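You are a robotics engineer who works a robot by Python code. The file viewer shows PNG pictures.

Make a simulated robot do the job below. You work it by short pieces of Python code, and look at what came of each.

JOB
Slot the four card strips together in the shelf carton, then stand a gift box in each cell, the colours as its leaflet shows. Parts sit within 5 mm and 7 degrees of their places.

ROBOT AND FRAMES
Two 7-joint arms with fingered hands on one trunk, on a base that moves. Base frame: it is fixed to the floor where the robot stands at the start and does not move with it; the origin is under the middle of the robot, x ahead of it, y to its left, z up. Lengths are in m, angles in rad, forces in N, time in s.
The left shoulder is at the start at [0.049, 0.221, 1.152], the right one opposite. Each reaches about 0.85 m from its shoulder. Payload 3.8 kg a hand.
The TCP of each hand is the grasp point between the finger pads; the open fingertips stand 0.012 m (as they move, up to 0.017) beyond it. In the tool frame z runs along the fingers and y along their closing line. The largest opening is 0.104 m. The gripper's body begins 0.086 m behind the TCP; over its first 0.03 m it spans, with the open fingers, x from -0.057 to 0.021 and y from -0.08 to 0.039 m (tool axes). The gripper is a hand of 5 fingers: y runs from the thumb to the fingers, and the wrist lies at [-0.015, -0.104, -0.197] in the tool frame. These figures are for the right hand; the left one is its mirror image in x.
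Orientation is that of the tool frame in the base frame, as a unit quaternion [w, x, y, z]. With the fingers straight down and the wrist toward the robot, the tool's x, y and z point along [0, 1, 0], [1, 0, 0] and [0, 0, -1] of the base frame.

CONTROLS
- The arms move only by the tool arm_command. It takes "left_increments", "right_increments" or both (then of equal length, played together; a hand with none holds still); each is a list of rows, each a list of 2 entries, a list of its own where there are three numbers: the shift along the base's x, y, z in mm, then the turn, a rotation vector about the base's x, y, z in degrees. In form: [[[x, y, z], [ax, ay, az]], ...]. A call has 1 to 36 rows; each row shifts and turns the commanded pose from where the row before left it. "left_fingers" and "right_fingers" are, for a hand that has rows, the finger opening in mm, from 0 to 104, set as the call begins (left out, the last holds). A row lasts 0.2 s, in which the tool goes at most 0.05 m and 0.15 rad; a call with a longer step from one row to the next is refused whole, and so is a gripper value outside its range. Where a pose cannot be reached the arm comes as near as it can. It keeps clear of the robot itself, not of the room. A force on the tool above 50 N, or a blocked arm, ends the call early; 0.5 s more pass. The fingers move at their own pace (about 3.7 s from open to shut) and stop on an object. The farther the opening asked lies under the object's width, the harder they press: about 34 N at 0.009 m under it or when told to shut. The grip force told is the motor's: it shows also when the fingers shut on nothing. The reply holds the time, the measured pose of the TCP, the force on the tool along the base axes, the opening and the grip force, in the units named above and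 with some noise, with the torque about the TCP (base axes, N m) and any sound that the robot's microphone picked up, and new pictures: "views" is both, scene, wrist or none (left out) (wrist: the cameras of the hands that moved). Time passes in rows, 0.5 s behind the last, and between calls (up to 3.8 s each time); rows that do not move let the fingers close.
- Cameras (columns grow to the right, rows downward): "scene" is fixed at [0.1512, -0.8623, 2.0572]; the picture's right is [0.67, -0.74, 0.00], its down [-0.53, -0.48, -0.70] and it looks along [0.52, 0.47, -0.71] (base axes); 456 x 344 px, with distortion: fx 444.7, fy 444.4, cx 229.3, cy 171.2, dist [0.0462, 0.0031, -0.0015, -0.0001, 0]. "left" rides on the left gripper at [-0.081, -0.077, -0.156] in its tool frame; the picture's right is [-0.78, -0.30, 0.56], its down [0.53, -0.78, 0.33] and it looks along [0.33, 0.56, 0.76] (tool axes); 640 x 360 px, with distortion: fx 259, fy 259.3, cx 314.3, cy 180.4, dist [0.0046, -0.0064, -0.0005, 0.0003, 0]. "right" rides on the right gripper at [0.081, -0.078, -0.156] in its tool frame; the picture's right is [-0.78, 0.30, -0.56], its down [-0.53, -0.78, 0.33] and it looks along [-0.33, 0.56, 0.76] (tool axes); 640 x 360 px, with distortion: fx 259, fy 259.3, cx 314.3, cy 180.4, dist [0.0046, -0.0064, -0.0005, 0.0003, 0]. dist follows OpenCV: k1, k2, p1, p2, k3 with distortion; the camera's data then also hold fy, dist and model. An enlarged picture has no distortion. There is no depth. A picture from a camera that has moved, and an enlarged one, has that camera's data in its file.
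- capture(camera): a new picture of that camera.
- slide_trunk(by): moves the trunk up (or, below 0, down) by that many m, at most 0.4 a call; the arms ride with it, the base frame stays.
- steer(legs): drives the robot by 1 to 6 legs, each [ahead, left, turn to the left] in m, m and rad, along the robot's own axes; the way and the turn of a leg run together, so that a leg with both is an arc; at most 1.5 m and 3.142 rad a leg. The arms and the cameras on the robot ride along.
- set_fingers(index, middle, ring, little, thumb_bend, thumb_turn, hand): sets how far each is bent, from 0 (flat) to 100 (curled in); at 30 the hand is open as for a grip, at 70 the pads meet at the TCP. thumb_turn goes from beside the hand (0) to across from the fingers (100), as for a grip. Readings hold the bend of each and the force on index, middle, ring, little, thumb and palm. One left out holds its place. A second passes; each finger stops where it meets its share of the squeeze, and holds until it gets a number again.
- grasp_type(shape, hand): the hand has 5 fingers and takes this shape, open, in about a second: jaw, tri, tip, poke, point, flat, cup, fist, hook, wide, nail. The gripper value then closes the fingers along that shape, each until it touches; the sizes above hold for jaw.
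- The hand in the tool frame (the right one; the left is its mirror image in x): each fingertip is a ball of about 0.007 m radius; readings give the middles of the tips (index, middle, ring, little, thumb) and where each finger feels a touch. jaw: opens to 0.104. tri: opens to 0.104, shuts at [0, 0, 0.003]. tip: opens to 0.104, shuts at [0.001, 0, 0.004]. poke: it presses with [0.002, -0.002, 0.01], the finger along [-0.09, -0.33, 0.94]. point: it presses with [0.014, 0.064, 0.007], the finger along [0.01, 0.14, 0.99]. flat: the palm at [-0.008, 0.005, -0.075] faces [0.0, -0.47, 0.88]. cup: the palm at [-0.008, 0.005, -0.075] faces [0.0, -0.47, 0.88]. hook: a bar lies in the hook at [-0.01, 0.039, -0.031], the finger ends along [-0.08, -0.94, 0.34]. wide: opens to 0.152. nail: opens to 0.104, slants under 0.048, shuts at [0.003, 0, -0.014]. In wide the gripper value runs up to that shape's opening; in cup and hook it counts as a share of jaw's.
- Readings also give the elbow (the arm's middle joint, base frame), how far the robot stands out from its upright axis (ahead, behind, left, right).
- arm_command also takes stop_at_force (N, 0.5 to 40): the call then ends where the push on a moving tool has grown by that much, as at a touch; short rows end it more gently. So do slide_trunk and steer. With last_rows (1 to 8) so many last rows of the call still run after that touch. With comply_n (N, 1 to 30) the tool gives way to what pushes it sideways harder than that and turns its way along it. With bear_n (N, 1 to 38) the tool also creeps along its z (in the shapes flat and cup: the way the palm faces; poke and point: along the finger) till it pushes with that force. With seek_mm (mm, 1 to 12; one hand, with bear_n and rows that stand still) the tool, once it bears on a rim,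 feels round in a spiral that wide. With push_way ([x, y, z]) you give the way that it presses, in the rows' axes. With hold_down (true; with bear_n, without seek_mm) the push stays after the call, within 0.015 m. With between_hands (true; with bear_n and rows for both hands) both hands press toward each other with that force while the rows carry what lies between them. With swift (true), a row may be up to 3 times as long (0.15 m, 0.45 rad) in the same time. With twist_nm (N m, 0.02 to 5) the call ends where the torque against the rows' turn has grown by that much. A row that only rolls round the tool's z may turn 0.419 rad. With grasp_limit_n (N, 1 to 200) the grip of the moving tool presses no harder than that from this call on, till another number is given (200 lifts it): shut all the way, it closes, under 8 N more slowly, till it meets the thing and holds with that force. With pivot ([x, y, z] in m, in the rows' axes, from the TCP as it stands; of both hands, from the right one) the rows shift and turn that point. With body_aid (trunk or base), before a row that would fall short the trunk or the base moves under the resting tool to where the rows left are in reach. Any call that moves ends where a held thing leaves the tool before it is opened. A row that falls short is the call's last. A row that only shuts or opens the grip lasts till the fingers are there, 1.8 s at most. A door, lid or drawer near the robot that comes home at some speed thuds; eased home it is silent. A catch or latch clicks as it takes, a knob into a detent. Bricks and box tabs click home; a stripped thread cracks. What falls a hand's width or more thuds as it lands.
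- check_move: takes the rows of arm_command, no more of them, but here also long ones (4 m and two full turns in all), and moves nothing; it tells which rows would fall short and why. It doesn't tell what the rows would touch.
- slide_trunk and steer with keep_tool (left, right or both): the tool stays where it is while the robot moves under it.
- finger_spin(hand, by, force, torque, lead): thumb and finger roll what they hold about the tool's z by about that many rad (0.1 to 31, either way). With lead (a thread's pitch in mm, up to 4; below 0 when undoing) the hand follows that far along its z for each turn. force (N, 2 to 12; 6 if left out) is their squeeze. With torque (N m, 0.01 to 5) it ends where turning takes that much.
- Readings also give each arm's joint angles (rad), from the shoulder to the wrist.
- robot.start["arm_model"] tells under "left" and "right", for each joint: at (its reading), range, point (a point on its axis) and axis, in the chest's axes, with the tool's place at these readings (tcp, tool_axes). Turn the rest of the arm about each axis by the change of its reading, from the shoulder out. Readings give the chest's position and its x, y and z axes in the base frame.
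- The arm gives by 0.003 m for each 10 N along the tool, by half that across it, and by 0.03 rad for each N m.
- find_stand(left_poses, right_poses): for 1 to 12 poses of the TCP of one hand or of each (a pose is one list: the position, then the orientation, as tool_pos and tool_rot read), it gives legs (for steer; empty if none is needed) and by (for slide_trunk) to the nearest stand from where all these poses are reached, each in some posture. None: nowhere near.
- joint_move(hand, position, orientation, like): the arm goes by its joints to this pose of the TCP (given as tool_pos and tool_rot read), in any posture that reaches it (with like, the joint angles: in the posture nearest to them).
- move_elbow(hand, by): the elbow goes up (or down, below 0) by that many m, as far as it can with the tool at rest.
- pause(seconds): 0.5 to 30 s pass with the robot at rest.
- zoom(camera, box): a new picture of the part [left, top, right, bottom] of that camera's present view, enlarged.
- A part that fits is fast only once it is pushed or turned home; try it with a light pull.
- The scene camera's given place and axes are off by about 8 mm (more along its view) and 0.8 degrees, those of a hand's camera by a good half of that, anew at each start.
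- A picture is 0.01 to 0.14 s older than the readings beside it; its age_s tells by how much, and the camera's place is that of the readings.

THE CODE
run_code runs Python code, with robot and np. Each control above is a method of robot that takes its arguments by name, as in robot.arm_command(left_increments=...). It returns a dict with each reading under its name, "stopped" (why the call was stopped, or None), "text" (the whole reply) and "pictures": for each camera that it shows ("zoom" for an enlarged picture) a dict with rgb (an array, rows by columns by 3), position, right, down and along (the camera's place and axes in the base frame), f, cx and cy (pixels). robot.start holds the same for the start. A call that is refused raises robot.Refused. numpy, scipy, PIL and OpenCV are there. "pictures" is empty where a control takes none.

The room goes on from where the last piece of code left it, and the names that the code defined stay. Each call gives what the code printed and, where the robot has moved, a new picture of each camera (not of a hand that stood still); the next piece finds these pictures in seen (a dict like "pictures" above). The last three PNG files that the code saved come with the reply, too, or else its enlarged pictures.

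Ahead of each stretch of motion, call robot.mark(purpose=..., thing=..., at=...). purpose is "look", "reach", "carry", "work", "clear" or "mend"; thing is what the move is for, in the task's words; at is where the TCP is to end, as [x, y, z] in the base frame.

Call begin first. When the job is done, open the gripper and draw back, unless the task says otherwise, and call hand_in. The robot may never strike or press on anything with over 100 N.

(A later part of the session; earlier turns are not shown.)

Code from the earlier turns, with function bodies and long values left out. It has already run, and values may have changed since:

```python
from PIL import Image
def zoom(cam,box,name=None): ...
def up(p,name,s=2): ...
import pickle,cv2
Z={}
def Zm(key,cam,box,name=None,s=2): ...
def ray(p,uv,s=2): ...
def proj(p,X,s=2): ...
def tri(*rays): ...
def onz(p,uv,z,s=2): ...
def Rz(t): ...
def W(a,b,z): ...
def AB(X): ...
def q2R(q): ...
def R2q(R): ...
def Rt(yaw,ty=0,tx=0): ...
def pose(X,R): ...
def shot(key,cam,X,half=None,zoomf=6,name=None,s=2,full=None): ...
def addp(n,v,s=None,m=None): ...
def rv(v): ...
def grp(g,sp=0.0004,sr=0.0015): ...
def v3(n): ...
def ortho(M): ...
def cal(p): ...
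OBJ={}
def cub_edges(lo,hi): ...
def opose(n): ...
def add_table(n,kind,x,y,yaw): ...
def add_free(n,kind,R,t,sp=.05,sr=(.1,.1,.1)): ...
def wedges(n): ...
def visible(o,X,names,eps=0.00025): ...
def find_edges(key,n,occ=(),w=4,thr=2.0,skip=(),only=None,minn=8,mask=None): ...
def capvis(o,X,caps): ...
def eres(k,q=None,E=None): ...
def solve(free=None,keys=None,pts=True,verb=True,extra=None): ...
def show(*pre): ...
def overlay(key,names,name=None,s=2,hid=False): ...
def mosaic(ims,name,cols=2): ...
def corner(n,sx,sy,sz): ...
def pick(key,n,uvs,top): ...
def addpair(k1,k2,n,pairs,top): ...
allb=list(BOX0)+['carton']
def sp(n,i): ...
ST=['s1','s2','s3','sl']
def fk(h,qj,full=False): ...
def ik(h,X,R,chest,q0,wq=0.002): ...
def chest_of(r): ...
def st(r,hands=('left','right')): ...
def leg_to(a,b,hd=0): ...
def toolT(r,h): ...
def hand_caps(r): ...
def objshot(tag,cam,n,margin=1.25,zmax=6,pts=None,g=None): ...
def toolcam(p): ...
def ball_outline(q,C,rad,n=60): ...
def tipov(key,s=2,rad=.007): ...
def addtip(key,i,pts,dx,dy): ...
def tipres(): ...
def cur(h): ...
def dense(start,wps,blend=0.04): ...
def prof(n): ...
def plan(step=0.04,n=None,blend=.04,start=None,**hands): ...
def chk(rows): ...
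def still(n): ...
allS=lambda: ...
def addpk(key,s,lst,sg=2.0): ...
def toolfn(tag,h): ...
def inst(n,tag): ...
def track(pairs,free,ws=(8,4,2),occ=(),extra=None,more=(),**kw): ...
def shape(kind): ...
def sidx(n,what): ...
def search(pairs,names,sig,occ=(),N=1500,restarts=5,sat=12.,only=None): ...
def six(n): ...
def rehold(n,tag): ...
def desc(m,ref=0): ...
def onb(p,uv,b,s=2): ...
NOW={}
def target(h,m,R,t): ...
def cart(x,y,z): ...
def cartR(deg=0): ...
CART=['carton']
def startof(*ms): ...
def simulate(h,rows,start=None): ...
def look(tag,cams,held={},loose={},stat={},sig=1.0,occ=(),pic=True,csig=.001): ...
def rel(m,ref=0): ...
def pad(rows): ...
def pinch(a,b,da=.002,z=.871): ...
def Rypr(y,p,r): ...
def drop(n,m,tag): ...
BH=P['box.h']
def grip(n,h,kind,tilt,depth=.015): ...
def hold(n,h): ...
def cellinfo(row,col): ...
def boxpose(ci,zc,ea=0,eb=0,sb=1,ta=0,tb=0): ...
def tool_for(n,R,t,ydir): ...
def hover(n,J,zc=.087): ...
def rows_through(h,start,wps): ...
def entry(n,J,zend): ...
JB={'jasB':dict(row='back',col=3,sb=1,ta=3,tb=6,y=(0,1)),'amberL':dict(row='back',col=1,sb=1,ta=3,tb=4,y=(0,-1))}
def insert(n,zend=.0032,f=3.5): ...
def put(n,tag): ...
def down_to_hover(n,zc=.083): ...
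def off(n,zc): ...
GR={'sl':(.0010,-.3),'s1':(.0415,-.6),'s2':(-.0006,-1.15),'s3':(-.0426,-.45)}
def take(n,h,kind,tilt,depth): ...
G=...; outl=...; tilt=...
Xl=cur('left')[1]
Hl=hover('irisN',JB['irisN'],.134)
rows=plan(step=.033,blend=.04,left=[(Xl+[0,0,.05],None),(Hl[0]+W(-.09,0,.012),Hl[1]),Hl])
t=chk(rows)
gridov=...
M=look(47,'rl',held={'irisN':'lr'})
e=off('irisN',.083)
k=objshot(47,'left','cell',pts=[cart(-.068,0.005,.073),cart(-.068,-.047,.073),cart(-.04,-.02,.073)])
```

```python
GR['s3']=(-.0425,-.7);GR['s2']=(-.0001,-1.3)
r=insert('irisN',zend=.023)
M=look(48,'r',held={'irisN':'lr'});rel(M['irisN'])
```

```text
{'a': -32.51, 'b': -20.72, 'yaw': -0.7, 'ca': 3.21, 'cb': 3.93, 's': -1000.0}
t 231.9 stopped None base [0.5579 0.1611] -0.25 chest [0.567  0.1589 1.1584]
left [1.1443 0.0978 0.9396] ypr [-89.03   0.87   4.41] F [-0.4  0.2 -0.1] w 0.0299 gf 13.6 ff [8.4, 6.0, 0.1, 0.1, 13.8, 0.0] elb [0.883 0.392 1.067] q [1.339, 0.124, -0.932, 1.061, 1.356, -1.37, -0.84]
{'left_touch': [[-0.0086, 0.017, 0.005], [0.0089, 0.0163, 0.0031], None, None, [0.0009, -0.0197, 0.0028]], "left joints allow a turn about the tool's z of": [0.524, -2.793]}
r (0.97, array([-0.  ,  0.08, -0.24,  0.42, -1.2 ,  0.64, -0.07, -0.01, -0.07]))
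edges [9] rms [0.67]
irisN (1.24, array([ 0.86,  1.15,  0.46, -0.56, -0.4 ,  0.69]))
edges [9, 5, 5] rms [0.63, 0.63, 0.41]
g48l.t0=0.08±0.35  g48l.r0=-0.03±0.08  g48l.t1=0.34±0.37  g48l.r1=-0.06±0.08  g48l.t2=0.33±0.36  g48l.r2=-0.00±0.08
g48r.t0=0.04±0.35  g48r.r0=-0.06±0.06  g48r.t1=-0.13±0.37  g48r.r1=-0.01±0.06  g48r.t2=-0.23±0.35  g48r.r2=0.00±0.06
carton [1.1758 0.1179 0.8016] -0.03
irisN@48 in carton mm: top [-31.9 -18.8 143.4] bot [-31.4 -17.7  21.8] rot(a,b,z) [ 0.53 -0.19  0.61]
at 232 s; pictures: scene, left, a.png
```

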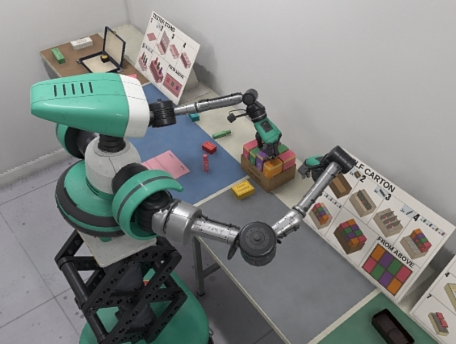

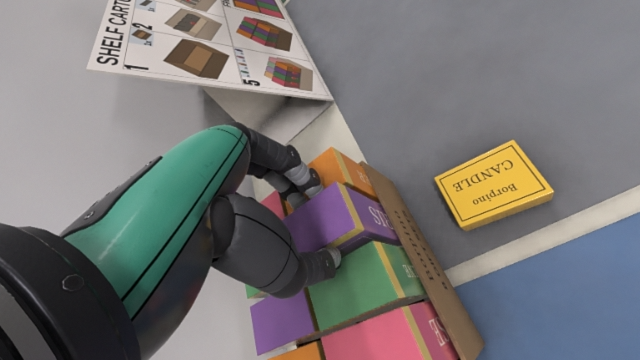

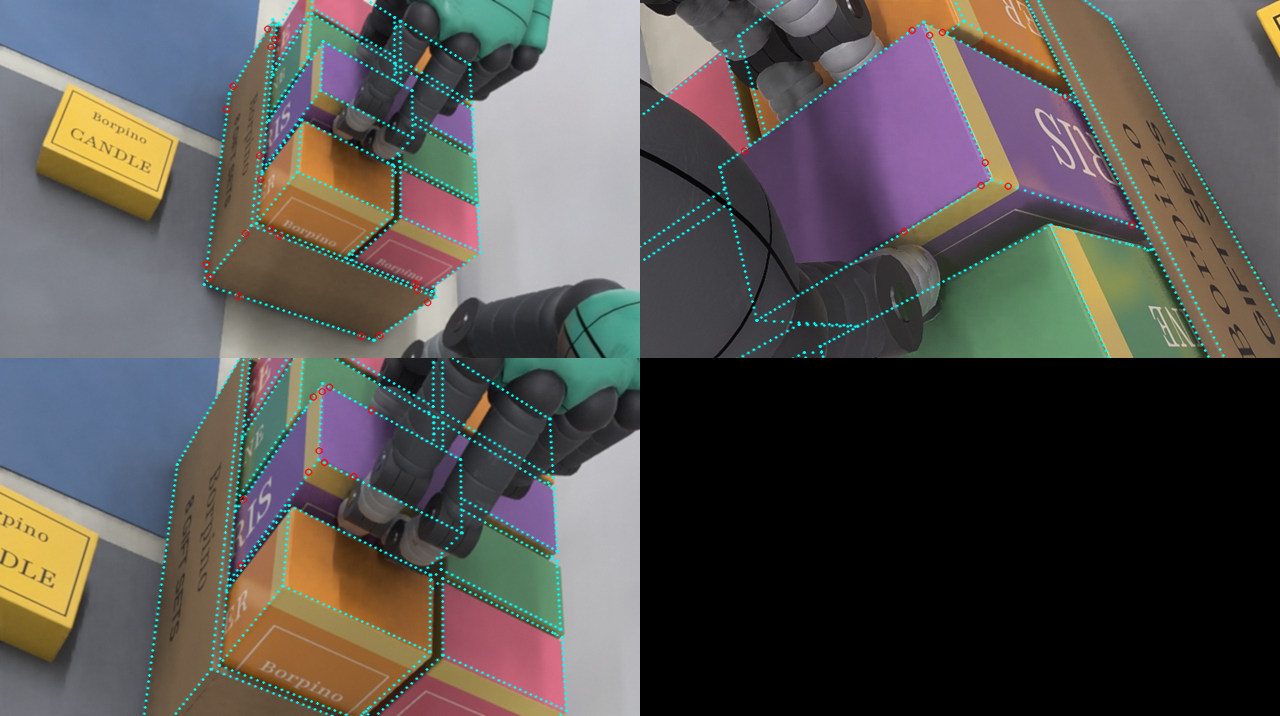

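```python
put('irisN',48);Xl=cur('left')[1];Xe=W(1.14,.27,1.07)
robot.mark(purpose='clear',thing='purple gift box',at=list(Xe))
r=st(robot.arm_command(left_increments=still(2),left_fingers=46),['left'])
rows=plan(step=.03,left=[(Xl+[0,0,.08],None),(Xe,Rt(-90,4))]);t=chk(rows)
r=st(robot.arm_command(**rows))
BX=allb[:-1]
M=look(49,'lrs',loose={n:'lrs' for n in BX},sig=1.4,csig=.0015)
for n in BX:
    J=JB[n];R,t=opose(M[n]);Rc,tc=opose(CART[0]);top=(t+R@[0,0,BH]-tc)@Rc*1000
    nom=np.array([33*(1 if J['row']=='back' else -1),(2.5-J['col'])*41.95,3+BH*1000]);y=(np.degrees(np.arctan2(*(Rc.T@R)[1::-1,0]))+90)%180-90
    print(n,J['row'],J['col'],'off mm',(top-nom).round(1),'yaw',round(y,1),'tilt',round(np.degrees(np.arccos(R[2,2])),1))
k=objshot(49,'left','all',pts=np.vstack([wedges(x).reshape(-1,3) for x in [CART[0]]+[M[n] for n in BX]]),margin=1.1);up(Z[k],'b.png')
up(zoom('scene',[30,20,400,300]),'c.png',3)
```

```text
t 233.6 stopped None base [0.5579 0.1612] -0.25 chest [0.5668 0.1586 1.1573]
left [1.142  0.0985 0.9412] ypr [-89.16   0.53   4.44] F [-0.1  2.3  4. ] w 0.0463 gf 0.0 ff [4.3, 0.0, 0.0, 0.0, 0.0, 0.1] elb [0.885 0.394 1.062] q [1.339, 0.127, -0.93, 1.066, 1.358, -1.372, -0.838]
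{'left_mean force': [0.09, 1.34, 1.06], 'left_touch': [[-0.0058, 0.0326, 0.0112], None, None, None, None], 'right_mean force': [0.11, -0.15, -0.18], "left joints allow a turn about the tool's z of": [0.524, -2.793]}
12 rows: every row is in reach
left fingertips at the last pose, as now bent (base frame): [[1.157, 0.009, 1.063], [1.173, 0.006, 1.065], [1.193, 0.039, 1.126], [1.204, 0.039, 1.132], [1.177, 0.068, 1.065]]
t 236.7 stopped None base [0.5579 0.1611] -0.25 chest [0.5668 0.1587 1.1567]
left [1.1389 0.2705 1.0688] ypr [-90.21   0.16   3.79] F [ 0.1  0.1 -0.3] w 0.0451 gf 0.2 ff [0.0, 0.0, 0.1, 0.0, 0.1, 0.1] elb [0.878 0.483 1.109] q [1.464, 0.44, -0.73, 1.187, 1.552, -1.714, -0.915]
right [ 1.1004 -0.1714  1.0287] ypr [69.81  0.25  0.05] F [ 0.   0.4 -0.6] w 0.0706 gf 0.0 ff [0.0, 0.0, 0.0, 0.1, 0.0, 0.1] elb [ 0.765 -0.311  1.138] q [1.555, 1.098, -1.131, 1.339, 1.965, -1.489, -0.96]
{"left joints allow a turn about the tool's z of": [0.698, -3.665]}
l (0.86, array([-0.31,  0.76, -0.36, -0.77, -0.24,  0.02,  0.44, -1.83,  1.43]))
edges [6] rms [0.69]
r (0.81, array([ 2.24,  1.18, -1.02,  2.21, -0.95, -2.73]))
edges [7] rms [1.01]
amberL (1.21, array([-3.27, -1.17,  2.74,  0.39,  0.72,  1.11]))
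amberM (1.3, array([ 0.38, -0.5 ,  1.46,  0.14,  0.88,  1.26]))
irisN (1.46, array([-0.31, -0.91,  3.22,  0.06,  0.69,  0.77]))
roseB (1.07, array([-2.77, -3.52,  4.33,  0.74,  0.34,  1.58]))
jasB (1.29, array([ 0.17, -0.89,  0.89,  0.52,  0.91,  1.11]))
jasR (1.28, array([-2.66, -2.41,  2.99,  0.18,  0.86,  2.44]))
roseR (1.13, array([ 2.6 , -2.32,  1.43,  0.55, -1.47,  0.58]))
irisR (1.27, array([-1.14, -0.71,  1.95,  0.57, -0.88,  1.98]))
edges [6, 6, 6, 6, 2, 4, 6, 4, 7, 6, 5, 6, 7, 4, 6, 4, 3, 4, 6, 5, 6, 5, 6, 5, 3, 3, 4] rms [0.85, 1.07, 0.51, 0.41, 0.2, 0.12, 0.28, 0.17, 0.3, 0.66, 0.12, 0.18, 0.44, 0.15, 0.3, 0.69, 0.19, 0.14, 0.46, 0.74, 0.17, 0.41, 0.5, 0.35, 0.22, 0.35, 0.36]
g49l.t0=-0.41±0.27  g49l.r0=0.14±0.04  g49l.t1=-0.01±0.25  g49l.r1=-0.12±0.04  g49l.t2=0.37±0.26  g49l.r2=0.03±0.04
g49r.t0=0.84±0.29  g49r.r0=0.04±0.04  g49r.t1=1.85±0.26  g49r.r1=-0.10±0.04  g49r.t2=-0.31±0.30  g49r.r2=-0.09±0.03
carton [1.1767 0.1166 0.8016] 1.46
amberL back 1 off mm [-0.5  0.4  0.5] yaw -0.2 tilt 0.4
amberM front 4 off mm [-0.6  2.5  0.6] yaw 0.4 tilt 0.6
irisN front 3 off mm [-0.2  0.9  0.7] yaw -1.1 tilt 0.4
roseB front 1 off mm [-0.2 -0.8  1.1] yaw 0.0 tilt 0.5
jasB back 3 off mm [ 0.9 -0.1  0.3] yaw -0.4 tilt 0.4
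jasR front 2 off mm [-0.7  0.9  1. ] yaw 1.1 tilt 0.6
roseR back 4 off mm [0.4 0.3 0.1] yaw 0.3 tilt 0.4
irisR back 2 off mm [-1.1  1.  -0.1] yaw 1.0 tilt 0.8
at 237 s; pictures: scene, left, a.png, b.png, c.png
```

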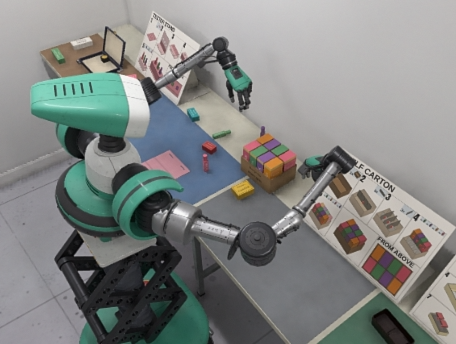

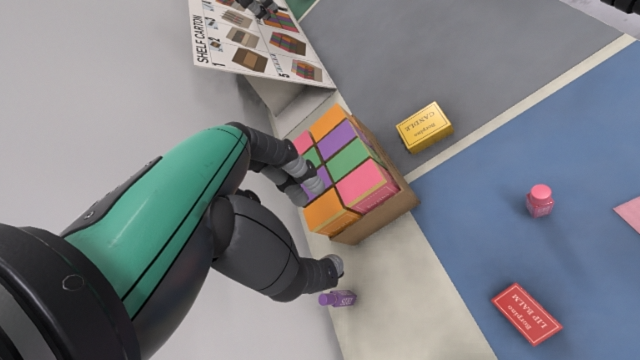

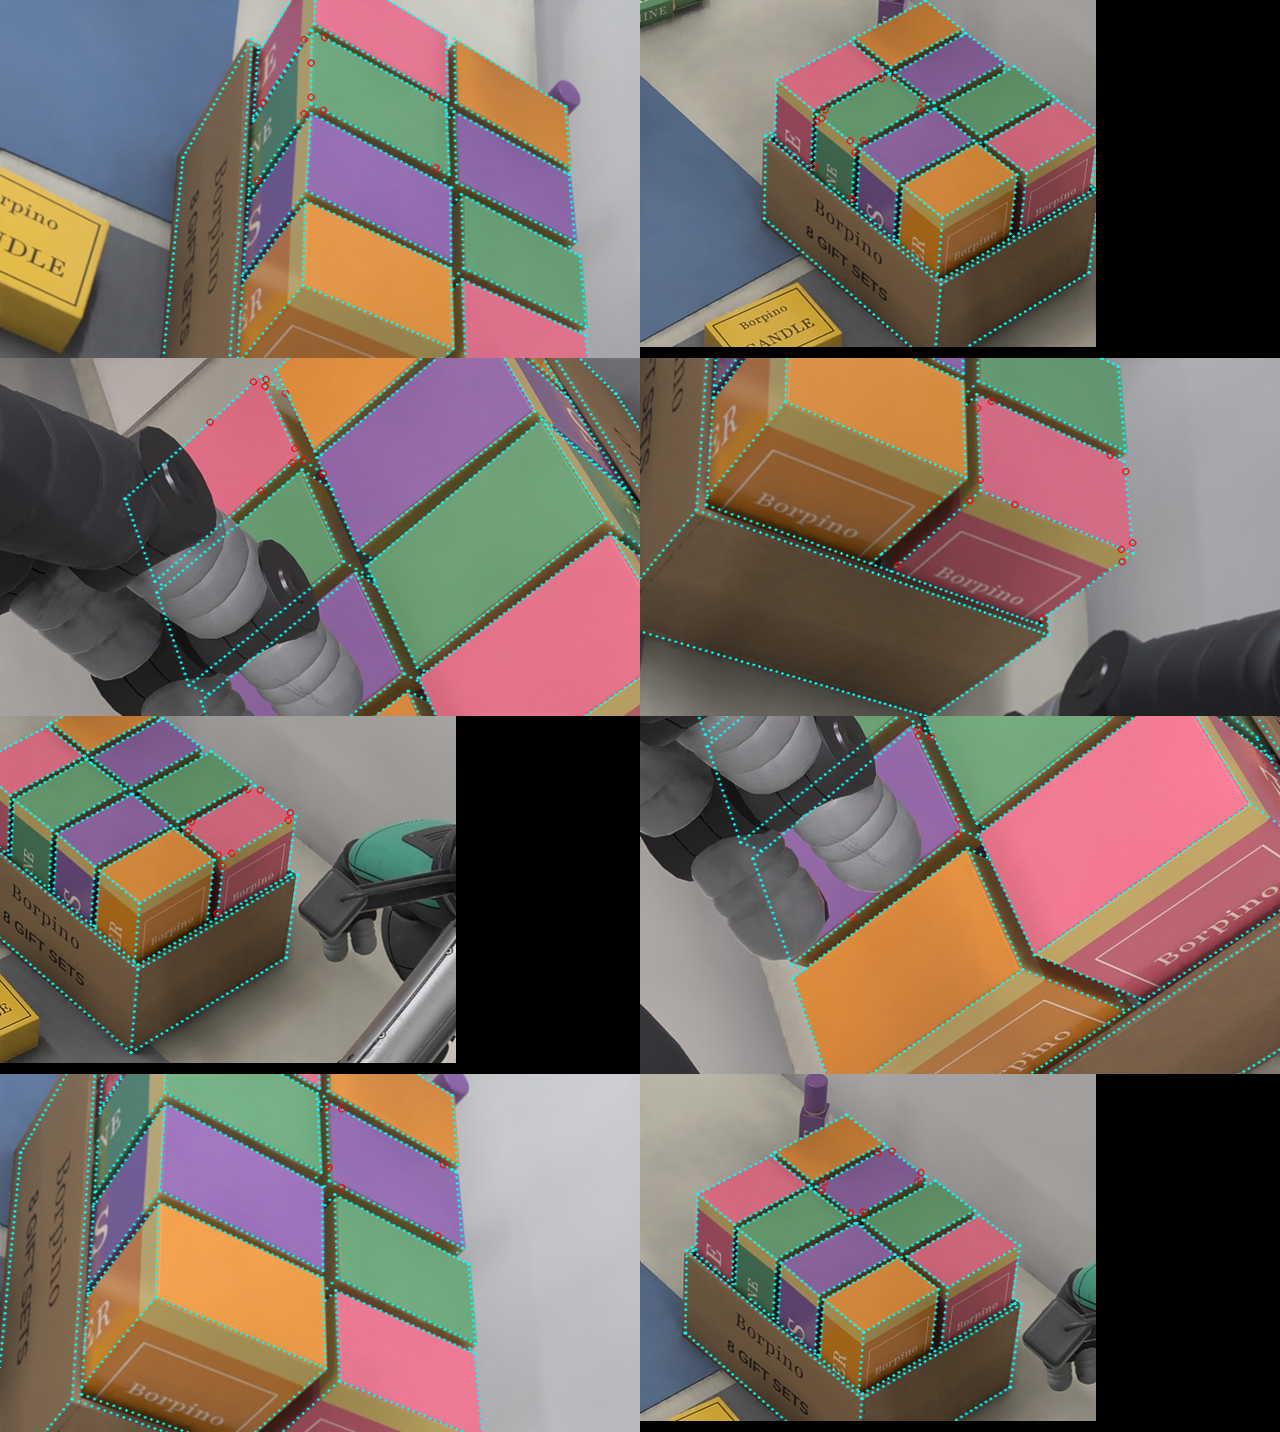

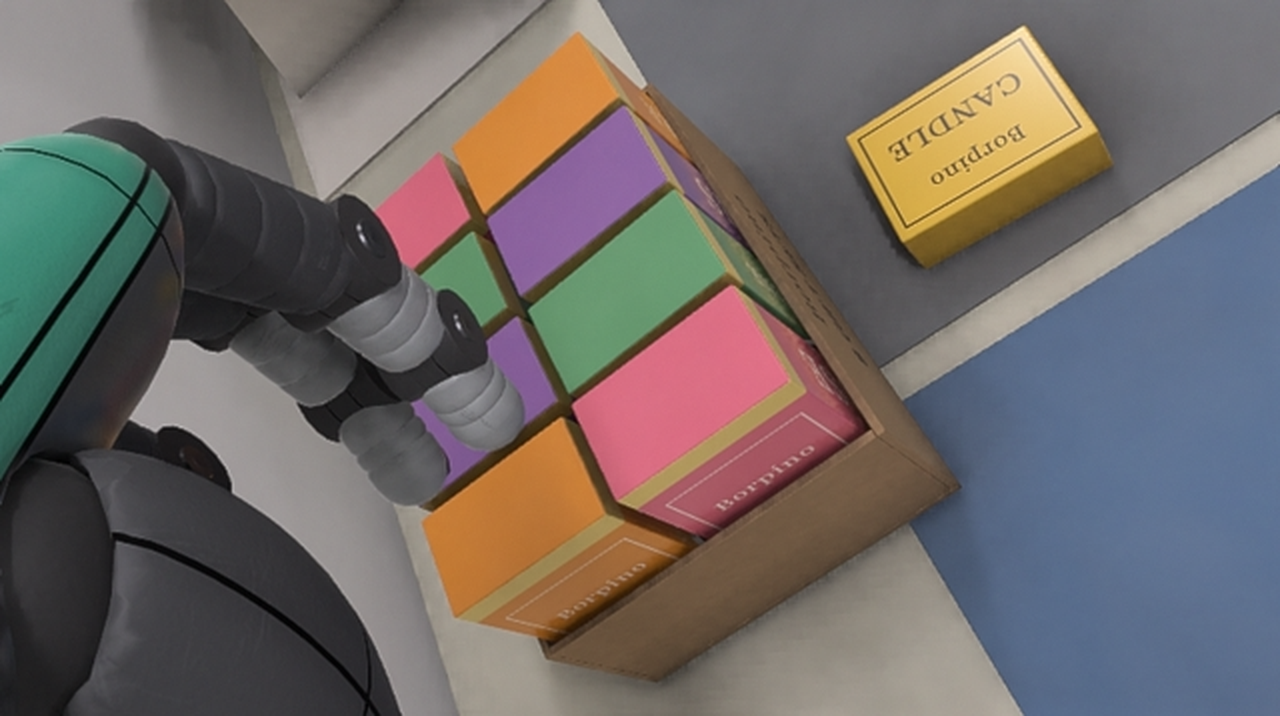

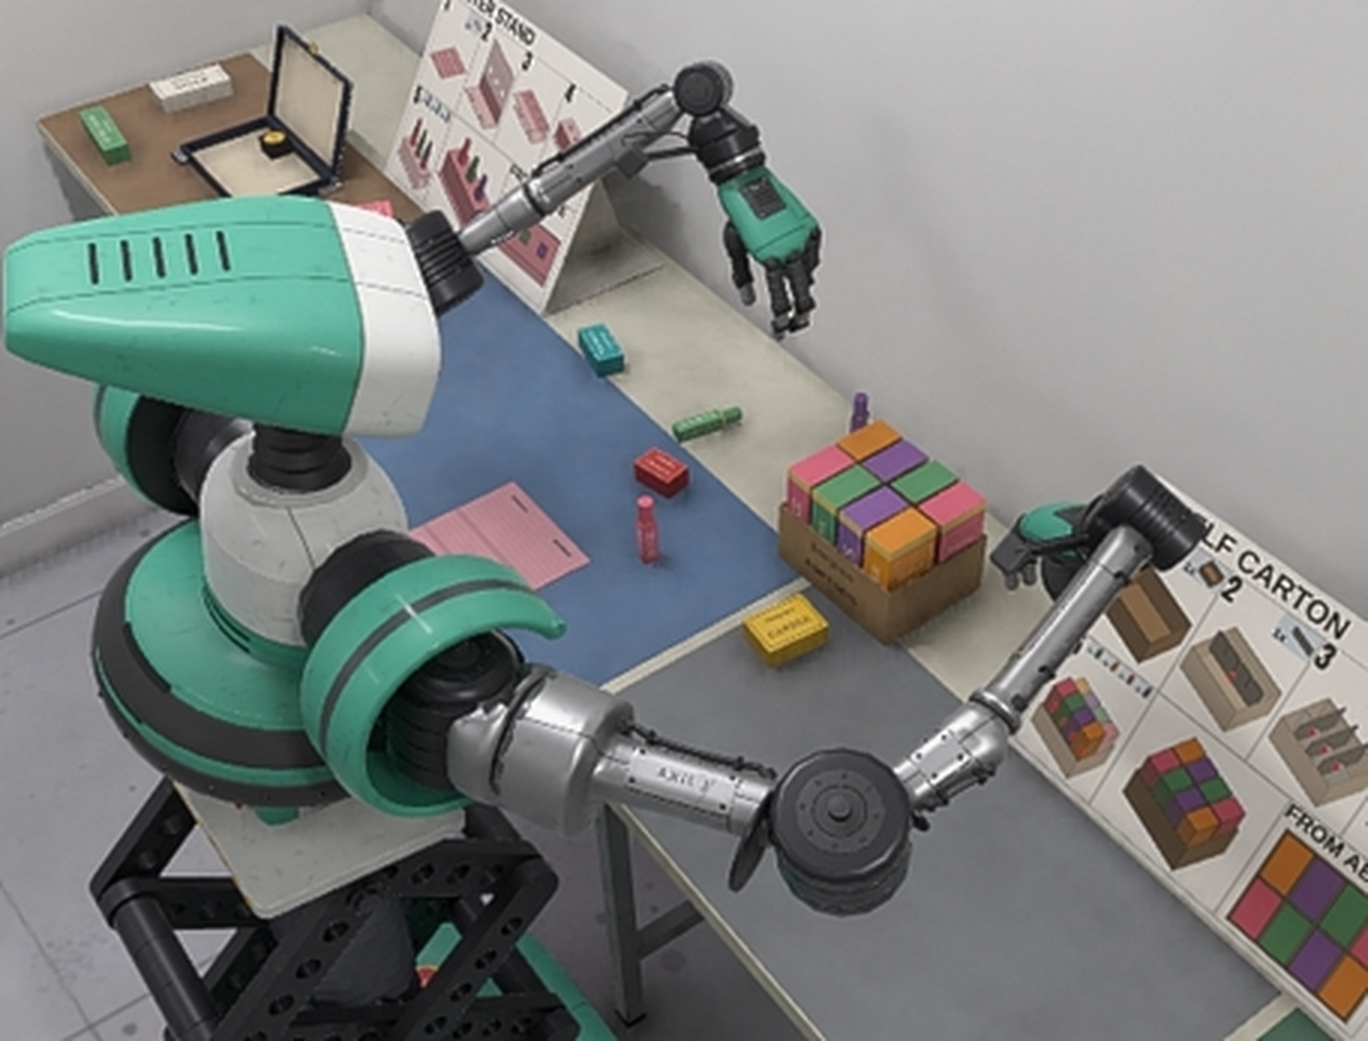

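Request:
hand_in()

```text
Handed in.
```

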